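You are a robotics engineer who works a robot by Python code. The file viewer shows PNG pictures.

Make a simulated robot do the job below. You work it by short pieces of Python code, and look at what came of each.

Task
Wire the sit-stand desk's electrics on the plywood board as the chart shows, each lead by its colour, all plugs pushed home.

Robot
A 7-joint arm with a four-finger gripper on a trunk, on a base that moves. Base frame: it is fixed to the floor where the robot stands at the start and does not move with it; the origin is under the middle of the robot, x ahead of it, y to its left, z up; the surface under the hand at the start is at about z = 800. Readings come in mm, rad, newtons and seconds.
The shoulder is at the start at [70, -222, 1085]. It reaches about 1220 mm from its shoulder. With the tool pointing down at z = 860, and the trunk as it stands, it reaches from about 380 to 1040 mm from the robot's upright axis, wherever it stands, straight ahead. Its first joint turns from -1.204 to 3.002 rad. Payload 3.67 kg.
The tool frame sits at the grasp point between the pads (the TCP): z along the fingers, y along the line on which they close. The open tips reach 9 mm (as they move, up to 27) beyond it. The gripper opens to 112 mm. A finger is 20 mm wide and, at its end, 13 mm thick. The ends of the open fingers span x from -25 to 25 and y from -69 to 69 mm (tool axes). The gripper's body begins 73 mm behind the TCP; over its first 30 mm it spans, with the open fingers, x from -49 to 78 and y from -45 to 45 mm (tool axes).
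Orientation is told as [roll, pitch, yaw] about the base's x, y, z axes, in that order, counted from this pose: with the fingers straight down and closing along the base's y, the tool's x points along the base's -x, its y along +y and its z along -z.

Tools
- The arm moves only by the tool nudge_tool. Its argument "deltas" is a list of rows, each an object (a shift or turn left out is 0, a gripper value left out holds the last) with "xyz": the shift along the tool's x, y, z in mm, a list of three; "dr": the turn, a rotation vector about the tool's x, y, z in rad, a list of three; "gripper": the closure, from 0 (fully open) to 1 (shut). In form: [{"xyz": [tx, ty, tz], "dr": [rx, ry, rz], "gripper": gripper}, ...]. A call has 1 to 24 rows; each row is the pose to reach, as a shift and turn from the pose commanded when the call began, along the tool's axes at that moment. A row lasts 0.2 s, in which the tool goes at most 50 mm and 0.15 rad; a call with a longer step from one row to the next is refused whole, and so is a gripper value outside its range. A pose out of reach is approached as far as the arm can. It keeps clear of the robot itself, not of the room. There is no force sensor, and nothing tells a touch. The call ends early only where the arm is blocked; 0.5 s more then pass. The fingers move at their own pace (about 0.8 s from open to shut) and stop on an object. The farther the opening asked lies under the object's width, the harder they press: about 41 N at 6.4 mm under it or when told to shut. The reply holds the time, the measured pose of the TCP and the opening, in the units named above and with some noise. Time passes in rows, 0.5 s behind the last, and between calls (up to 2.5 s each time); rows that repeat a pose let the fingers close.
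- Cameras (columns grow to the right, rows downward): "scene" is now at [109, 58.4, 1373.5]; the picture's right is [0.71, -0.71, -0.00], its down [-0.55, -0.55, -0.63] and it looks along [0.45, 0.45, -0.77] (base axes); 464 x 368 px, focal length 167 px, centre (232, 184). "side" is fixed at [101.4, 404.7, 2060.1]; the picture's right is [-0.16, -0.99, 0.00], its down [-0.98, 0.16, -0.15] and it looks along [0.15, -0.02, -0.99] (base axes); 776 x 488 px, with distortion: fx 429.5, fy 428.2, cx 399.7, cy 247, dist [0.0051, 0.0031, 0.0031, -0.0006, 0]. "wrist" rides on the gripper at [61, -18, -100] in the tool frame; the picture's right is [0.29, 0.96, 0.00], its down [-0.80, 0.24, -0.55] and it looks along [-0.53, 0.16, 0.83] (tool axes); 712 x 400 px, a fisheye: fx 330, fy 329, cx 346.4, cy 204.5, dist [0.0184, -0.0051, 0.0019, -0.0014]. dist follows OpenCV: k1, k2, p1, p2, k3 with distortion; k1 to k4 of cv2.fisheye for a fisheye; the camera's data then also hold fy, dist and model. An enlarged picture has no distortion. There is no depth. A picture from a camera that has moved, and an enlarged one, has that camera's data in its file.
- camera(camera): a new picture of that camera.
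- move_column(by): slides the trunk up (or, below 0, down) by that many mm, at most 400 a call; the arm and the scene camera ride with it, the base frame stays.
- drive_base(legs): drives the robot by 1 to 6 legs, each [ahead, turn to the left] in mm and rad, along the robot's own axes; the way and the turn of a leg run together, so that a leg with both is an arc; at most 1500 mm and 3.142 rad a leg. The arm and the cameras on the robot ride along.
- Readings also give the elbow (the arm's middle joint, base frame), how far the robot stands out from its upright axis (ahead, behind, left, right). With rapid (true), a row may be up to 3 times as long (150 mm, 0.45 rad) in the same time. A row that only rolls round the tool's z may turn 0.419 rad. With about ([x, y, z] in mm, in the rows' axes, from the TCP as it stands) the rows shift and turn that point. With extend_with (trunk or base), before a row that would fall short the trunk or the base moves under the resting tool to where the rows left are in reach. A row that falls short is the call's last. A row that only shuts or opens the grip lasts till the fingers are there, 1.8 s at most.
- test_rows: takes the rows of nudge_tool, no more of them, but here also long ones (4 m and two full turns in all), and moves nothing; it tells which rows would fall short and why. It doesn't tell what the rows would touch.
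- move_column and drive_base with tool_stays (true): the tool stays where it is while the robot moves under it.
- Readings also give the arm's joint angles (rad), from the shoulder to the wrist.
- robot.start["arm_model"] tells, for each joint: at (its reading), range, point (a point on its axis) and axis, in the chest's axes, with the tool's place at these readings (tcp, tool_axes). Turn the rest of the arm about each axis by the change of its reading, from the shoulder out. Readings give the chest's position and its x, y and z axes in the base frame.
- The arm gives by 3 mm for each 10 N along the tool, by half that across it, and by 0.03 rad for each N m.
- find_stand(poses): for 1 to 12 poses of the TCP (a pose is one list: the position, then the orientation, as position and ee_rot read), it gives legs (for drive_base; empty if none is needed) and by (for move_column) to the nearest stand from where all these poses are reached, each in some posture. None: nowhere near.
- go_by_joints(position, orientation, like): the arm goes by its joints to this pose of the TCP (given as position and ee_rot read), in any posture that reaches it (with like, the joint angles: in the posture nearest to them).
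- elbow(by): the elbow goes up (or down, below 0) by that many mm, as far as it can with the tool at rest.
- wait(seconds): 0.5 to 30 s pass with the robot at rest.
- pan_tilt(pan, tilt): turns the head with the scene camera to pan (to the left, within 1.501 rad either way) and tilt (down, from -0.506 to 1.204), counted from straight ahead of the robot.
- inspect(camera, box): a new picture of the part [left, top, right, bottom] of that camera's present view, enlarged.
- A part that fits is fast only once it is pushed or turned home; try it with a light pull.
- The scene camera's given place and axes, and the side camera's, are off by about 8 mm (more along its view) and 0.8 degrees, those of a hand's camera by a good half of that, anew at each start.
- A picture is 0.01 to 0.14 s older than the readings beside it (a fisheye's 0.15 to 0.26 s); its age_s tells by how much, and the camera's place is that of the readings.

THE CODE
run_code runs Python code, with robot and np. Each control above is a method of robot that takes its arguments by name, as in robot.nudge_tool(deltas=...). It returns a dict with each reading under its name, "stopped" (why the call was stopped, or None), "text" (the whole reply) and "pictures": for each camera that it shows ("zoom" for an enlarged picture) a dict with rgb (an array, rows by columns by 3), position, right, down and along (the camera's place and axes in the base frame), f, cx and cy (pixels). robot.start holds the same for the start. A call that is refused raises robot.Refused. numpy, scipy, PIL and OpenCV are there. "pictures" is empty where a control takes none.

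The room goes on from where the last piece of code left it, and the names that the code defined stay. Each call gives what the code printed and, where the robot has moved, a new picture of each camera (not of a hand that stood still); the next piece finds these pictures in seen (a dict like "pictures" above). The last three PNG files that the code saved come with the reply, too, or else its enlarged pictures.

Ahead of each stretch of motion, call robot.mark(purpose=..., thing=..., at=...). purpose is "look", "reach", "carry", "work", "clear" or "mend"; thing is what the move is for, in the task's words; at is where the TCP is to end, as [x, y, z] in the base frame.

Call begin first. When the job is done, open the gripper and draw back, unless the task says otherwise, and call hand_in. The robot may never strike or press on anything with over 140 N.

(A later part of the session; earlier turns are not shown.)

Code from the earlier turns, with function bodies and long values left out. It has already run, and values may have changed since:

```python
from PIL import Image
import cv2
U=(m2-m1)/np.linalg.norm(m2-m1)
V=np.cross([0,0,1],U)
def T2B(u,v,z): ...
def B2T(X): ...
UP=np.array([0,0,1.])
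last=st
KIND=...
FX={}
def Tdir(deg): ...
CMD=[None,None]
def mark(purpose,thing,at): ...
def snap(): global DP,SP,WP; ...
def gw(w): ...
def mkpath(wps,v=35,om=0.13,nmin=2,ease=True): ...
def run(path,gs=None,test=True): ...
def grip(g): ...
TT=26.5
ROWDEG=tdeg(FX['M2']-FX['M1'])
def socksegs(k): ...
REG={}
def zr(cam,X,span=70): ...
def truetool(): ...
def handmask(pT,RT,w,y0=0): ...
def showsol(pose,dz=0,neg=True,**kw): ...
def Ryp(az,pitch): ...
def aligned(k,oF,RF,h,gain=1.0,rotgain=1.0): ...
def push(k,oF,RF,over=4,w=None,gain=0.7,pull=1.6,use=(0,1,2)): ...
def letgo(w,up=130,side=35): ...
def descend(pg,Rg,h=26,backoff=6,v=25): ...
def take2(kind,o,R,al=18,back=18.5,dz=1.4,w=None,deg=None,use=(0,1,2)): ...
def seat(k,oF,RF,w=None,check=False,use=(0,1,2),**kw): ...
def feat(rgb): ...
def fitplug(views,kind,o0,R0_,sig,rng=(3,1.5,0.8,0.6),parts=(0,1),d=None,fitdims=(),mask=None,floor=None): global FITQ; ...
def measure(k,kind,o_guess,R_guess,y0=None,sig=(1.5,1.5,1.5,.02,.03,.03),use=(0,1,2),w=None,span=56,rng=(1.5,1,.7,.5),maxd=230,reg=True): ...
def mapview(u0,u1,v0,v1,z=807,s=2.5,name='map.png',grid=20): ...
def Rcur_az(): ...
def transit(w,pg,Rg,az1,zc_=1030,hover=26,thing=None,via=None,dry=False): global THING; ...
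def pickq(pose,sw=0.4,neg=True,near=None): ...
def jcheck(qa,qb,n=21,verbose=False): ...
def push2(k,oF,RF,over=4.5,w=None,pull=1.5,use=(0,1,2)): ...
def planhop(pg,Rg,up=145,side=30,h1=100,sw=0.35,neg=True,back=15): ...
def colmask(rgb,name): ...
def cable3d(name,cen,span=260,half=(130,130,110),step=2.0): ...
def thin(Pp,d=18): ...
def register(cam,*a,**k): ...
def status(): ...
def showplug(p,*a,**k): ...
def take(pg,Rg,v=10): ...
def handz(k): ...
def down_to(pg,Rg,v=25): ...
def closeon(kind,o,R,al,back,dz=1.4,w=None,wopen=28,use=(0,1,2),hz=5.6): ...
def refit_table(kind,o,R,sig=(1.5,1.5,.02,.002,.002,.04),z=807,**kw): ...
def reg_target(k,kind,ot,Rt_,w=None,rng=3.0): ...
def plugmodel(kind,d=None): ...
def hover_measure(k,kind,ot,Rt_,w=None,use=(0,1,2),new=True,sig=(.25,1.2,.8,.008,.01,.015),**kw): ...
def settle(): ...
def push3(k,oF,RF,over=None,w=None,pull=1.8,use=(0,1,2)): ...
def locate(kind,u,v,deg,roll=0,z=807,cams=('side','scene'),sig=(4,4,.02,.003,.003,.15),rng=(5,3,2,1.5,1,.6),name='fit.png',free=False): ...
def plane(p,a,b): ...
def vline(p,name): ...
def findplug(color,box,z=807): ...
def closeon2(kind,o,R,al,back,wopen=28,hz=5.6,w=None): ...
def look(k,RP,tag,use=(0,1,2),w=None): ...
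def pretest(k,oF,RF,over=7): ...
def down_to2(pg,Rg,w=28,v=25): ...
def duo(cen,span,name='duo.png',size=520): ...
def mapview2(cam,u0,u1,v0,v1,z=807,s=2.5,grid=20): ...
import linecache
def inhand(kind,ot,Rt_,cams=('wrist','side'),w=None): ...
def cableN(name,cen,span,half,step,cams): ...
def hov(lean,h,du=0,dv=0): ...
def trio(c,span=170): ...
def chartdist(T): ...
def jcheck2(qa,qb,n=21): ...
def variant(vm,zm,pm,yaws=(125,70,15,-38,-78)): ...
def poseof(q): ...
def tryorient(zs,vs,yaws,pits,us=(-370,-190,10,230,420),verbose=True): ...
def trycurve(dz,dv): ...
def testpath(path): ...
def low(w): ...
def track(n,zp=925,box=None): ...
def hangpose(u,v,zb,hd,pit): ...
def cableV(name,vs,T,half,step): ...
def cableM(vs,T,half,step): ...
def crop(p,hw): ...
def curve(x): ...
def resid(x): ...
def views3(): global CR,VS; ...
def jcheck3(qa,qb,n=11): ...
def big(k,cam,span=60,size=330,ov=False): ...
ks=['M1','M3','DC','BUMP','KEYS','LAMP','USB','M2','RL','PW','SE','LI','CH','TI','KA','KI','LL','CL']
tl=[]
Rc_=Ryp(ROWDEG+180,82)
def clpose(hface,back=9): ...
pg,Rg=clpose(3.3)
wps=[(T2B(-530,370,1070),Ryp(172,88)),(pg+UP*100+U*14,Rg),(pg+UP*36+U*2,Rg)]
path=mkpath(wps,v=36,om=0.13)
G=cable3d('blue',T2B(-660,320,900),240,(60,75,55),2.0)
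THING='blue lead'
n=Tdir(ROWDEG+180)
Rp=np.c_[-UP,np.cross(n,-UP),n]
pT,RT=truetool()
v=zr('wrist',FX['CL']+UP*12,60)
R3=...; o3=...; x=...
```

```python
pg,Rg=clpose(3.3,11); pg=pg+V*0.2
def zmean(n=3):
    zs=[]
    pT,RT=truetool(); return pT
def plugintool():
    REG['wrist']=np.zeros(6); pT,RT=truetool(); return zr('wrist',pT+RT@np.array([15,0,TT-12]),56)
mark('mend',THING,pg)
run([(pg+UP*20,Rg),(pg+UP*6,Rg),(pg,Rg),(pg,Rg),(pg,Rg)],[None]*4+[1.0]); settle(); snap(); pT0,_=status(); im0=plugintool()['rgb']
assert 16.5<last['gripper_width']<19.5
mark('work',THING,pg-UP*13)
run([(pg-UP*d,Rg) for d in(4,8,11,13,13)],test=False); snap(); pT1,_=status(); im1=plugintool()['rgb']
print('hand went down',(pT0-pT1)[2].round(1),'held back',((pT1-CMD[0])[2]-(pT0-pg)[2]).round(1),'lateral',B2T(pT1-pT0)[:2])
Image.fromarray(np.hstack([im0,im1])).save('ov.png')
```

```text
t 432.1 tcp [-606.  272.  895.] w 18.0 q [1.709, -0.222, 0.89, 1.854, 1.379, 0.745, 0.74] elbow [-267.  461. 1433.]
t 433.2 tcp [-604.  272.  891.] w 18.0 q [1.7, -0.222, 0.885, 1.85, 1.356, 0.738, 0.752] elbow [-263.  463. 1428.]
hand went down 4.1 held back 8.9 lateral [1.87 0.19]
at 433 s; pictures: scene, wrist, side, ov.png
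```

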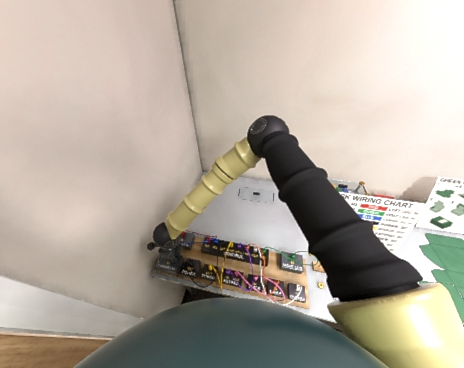

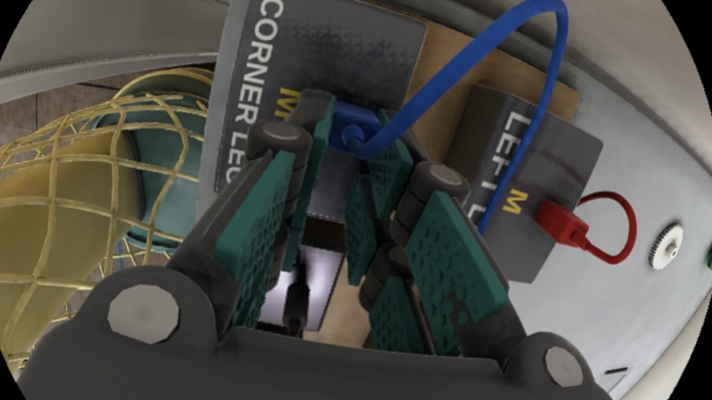

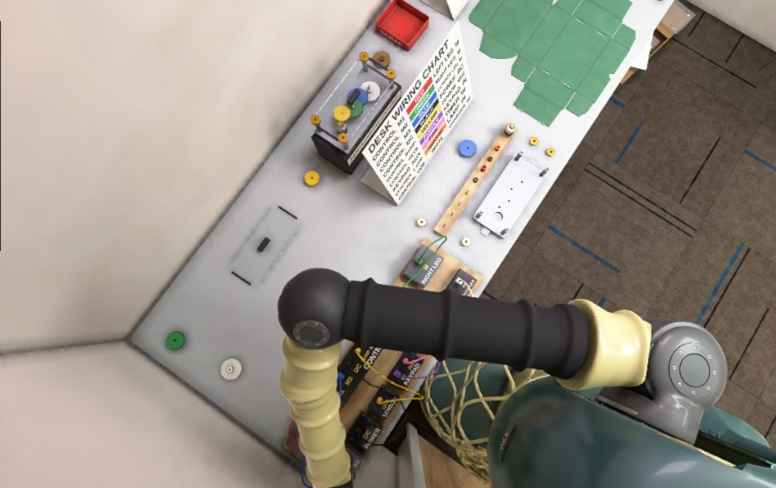

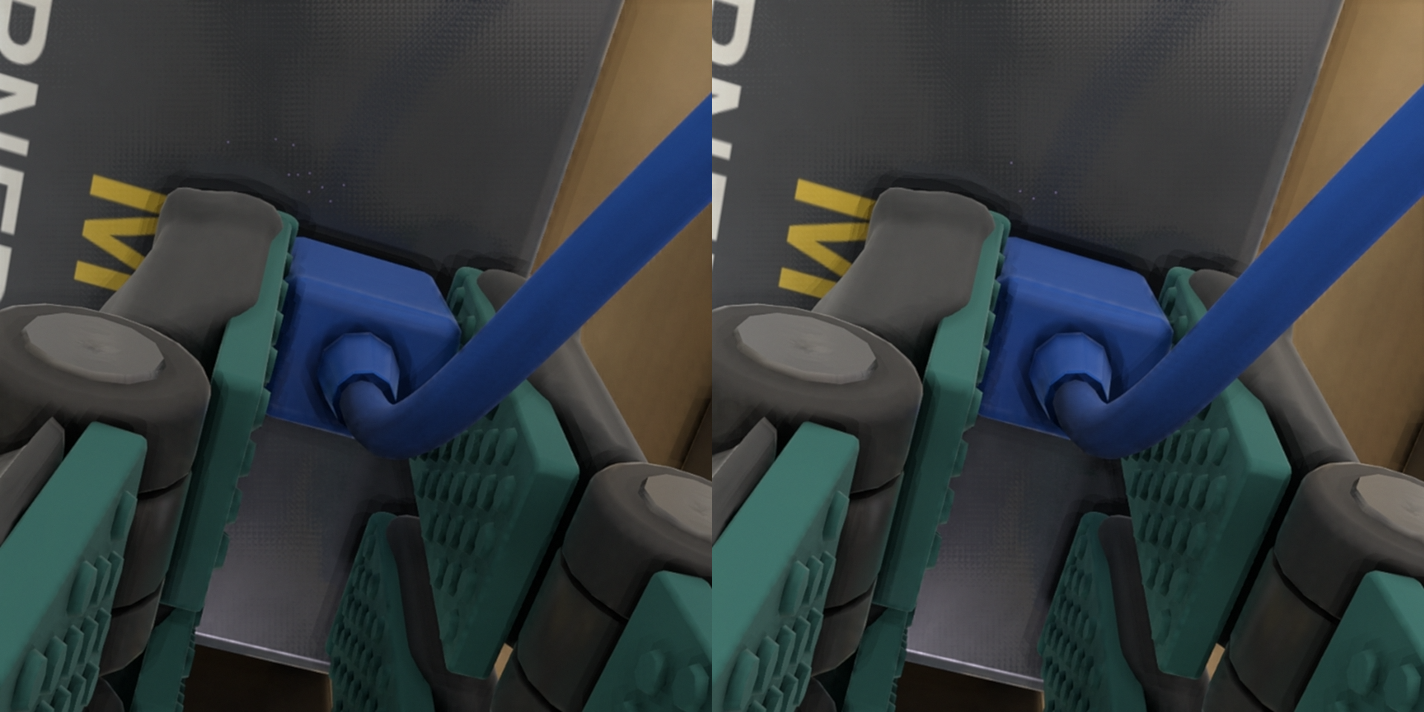

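```python
mark('work',THING,pg-UP*1.2)
run([(pg-UP*d,Rg) for d in(7,1.2,1.2,1.2)],test=False); snap(); pT2,_=status(); im2=plugintool()['rgb']
print('hand below start',(pT0-pT2)[2].round(1),'held back',((pT2-CMD[0])[2]-(pT0-pg)[2]).round(1),'lateral',B2T(pT2-pT0)[:2])
Image.fromarray(np.hstack([im0,im2])).save('ov.png')
```

```text
t 434.1 tcp [-607.  273.  891.] w 18.0 q [1.703, -0.225, 0.887, 1.848, 1.377, 0.745, 0.738] elbow [-266.  462. 1432.]
hand below start 4.4 held back -3.2 lateral [-0.88  0.78]
at 434 s; pictures: scene, wrist, side, ov.png
```

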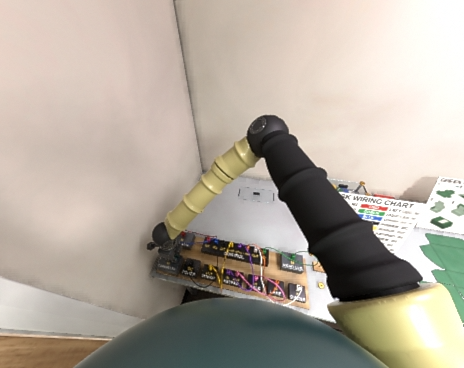

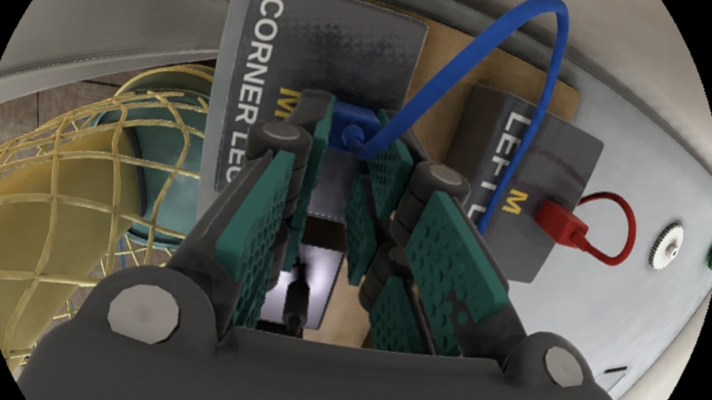

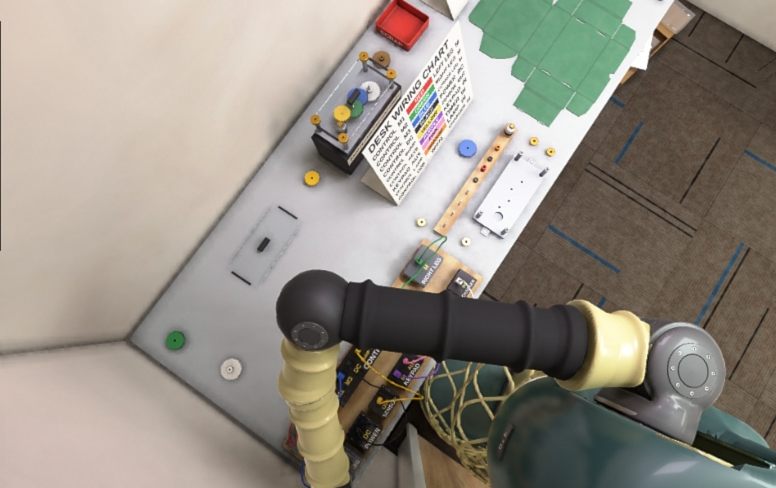

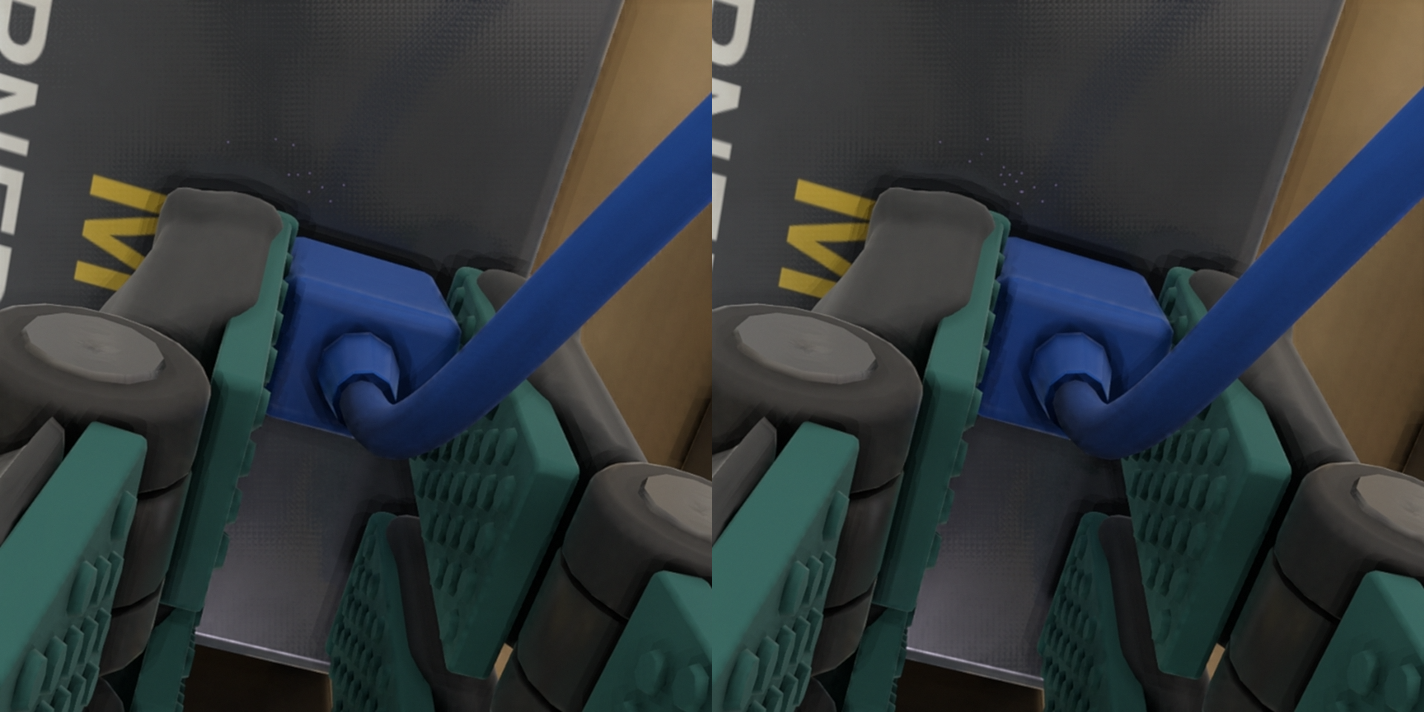

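```python
p0=pg-UP*4.0; R0c=Rg
pe=T2B(-520,440,1075); Re=Ryp(178,90)
wps=[(p0+UP*35+U*4,R0c),(p0+UP*115+U*16+V*4,R0c),(pe,Re)]
c_=list(CMD); CMD[0]=p0; path=mkpath(wps,v=36,om=0.13); CMD[0]=c_[0]
path=[(p0,R0c),(p0,R0c)]+path; gs=[None,gw(30)]+[None]*(len(path)-2)
k=next(i for i,(p,R) in enumerate(path) if p[2]>1015); gs[k]=0.0
t_=testpath(path); print(len(path),k,t_); assert t_.startswith('every')
mark('clear',THING,pe); run(path,gs); settle(); snap(); status()
ks=['M1','M3','DC','BUMP','KEYS','LAMP','USB','M2','RL','PW','SE','LI','CH','TI','KA','KI','LL','CL']
register('wrist',FX['CL'],maxd=60)
tl=[big(k,'wrist',span=56,size=240) for k in ks]
Image.fromarray(np.vstack([np.hstack(tl[i:i+6]) for i in (0,6,12)])).save('tiles.png')
for c_ in('side','scene'): register(c_,FX['CL'],maxd=260,minfrac=0.8)
Image.fromarray(np.vstack([np.hstack([big(k,c_,size=290) for k in ['CL','LL','RL','LI','PW']]) for c_ in('scene','side')])).save('ov.png')
```

```text
13 6 every row is in reach
t 437.9 tcp [-520.  441. 1075.] w 111.9 q [1.92, 0.089, 1.028, 1.852, 1.81, 1.004, 0.225] elbow [-113.  487. 1550.]
at 438 s; pictures: scene, wrist, side, tiles.png, ov.png
```

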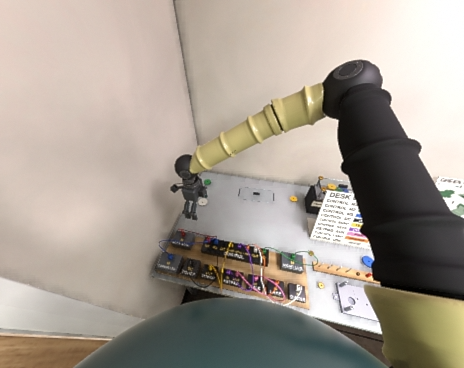

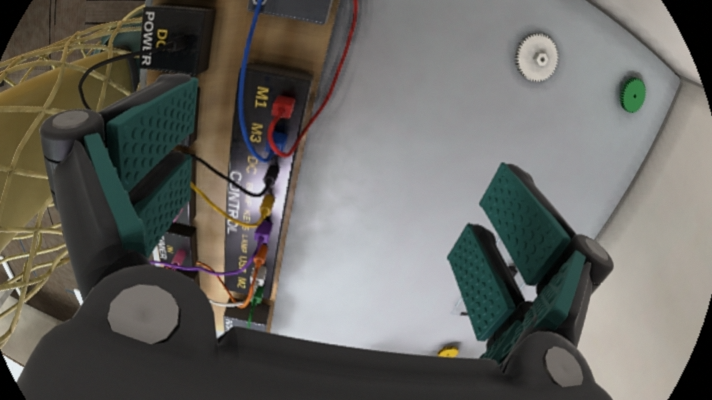

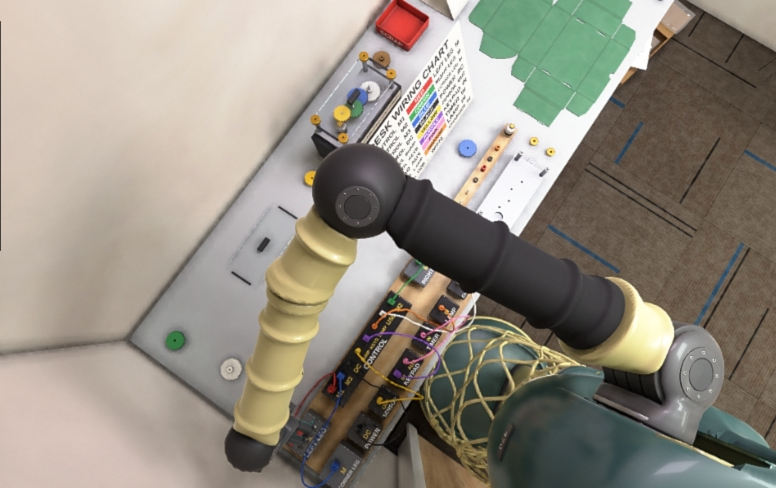

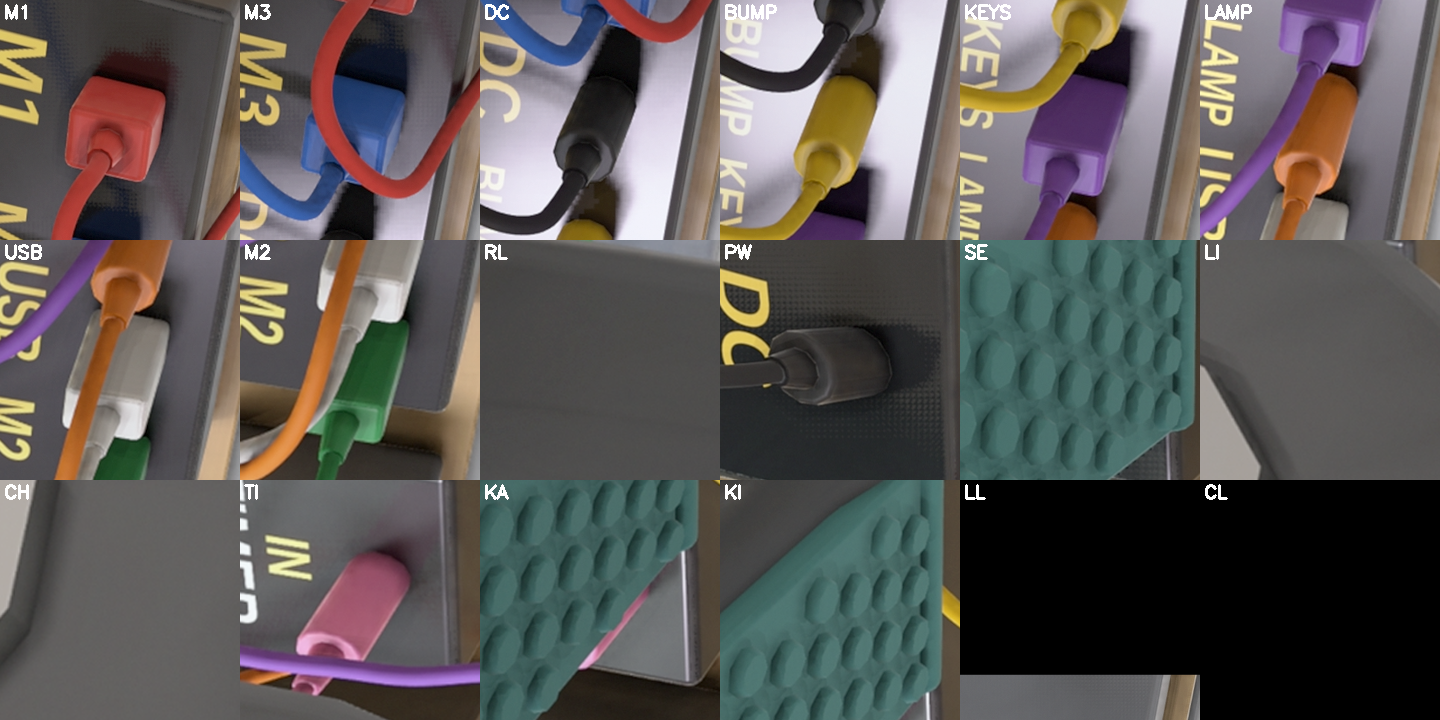

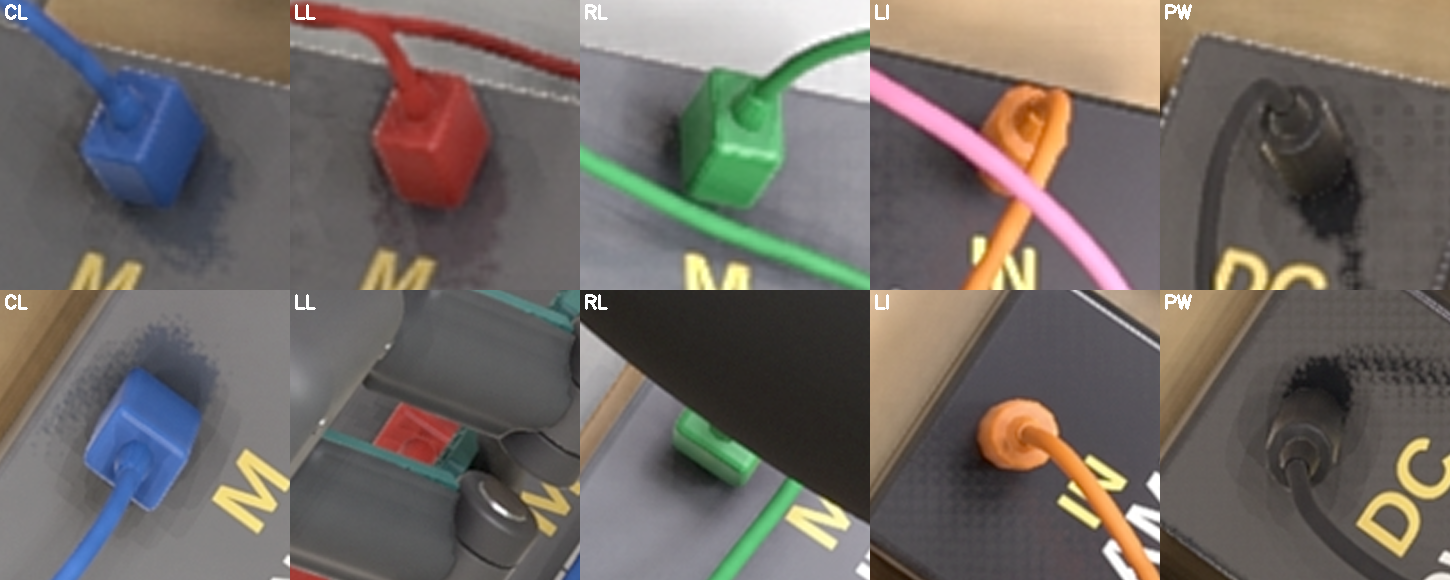

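```python
n=Tdir(ROWDEG); Rp=np.c_[-UP,np.cross(n,-UP),n]
W_=['M1','M3','DC','BUMP','KEYS','LAMP','USB','M2','PW','TI']
for k in ks:
    kind=KIND[k]; out=k+' '
    cams=[c_ for c_ in('side','scene') if not(c_=='side' and k in('LL','RL','CH'))]
    for c_ in cams: register(c_,FX[k],maxd=260,minfrac=0.8)
    vs=[zr(c_,FX[k]+UP*12,70) for c_ in cams]
    o,R,dd,x=fitplug(vs,kind,FX[k]+UP*1.0,Rp,[2.5,.15,.15,.003,.004,.004],rng=(2,1.5,1,.6),parts=(0,),floor=FX[k][2]); out+='fixed cams %.1f'%(o-FX[k])[2]
    if k in W_:
        o,R,dd,x=fitplug([zr('wrist',FX[k]+UP*12,60)],kind,FX[k]+UP*1.0,Rp,[2.5,.15,.15,.003,.004,.004],rng=(2,1.5,1,.6),parts=(0,),floor=FX[k][2]); out+='  wrist %.1f'%(o-FX[k])[2]
    print(out)
Image.fromarray(np.hstack([robot.start['pictures']['side']['rgb'],robot.camera(camera='side')['pictures']['side']['rgb']])).save('cmp.png')
a1=zr('scene',T2B(-330,320,860),640); Image.fromarray(cv2.resize(a1['rgb'],None,fx=2,fy=2,interpolation=cv2.INTER_CUBIC)).save('ov.png')
```

```text
M1 fixed cams -0.3  wrist 2.9
M3 fixed cams -0.3  wrist 2.6
DC fixed cams 1.3  wrist 0.9
BUMP fixed cams -0.2  wrist 1.2
KEYS fixed cams -0.4  wrist 1.4
LAMP fixed cams 0.3  wrist 1.1
USB fixed cams -0.6  wrist 1.2
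M2 fixed cams -0.7  wrist 1.5
RL fixed cams 0.1
PW fixed cams -2.7  wrist 0.7
SE fixed cams -1.6
LI fixed cams 2.2
CH fixed cams -0.7
TI fixed cams -0.4  wrist 0.9
KA fixed cams -0.1
KI fixed cams -0.1
LL fixed cams -0.4
CL fixed cams -0.7
at 438 s; pictures: cmp.png, ov.png
```

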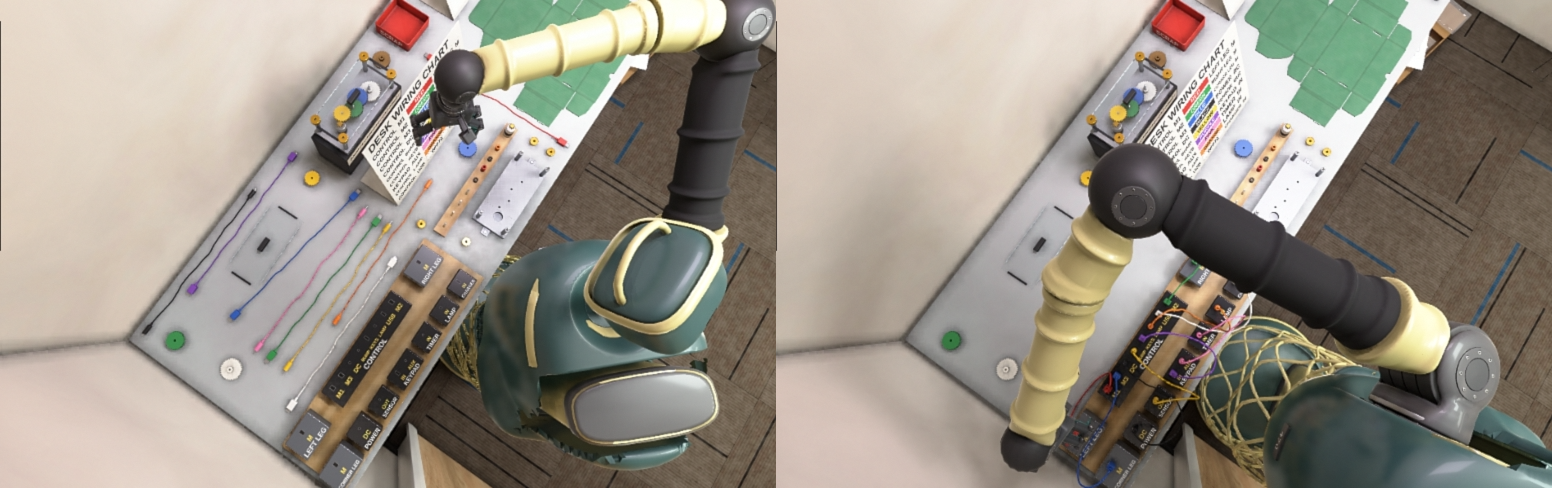

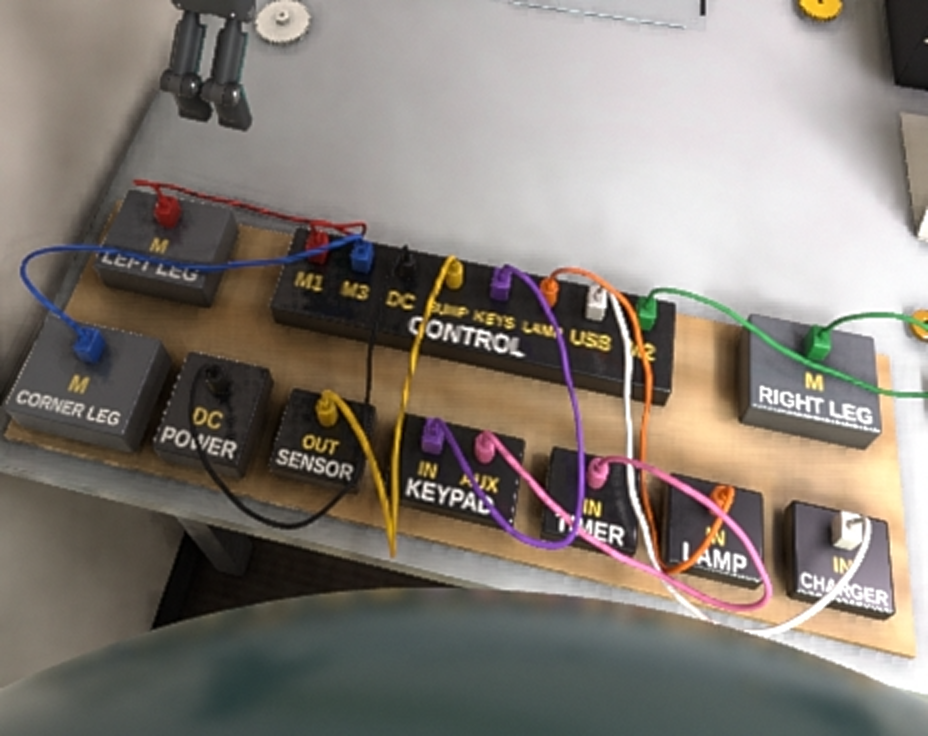

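Request:
hand_in()

```text
Handed in.
```

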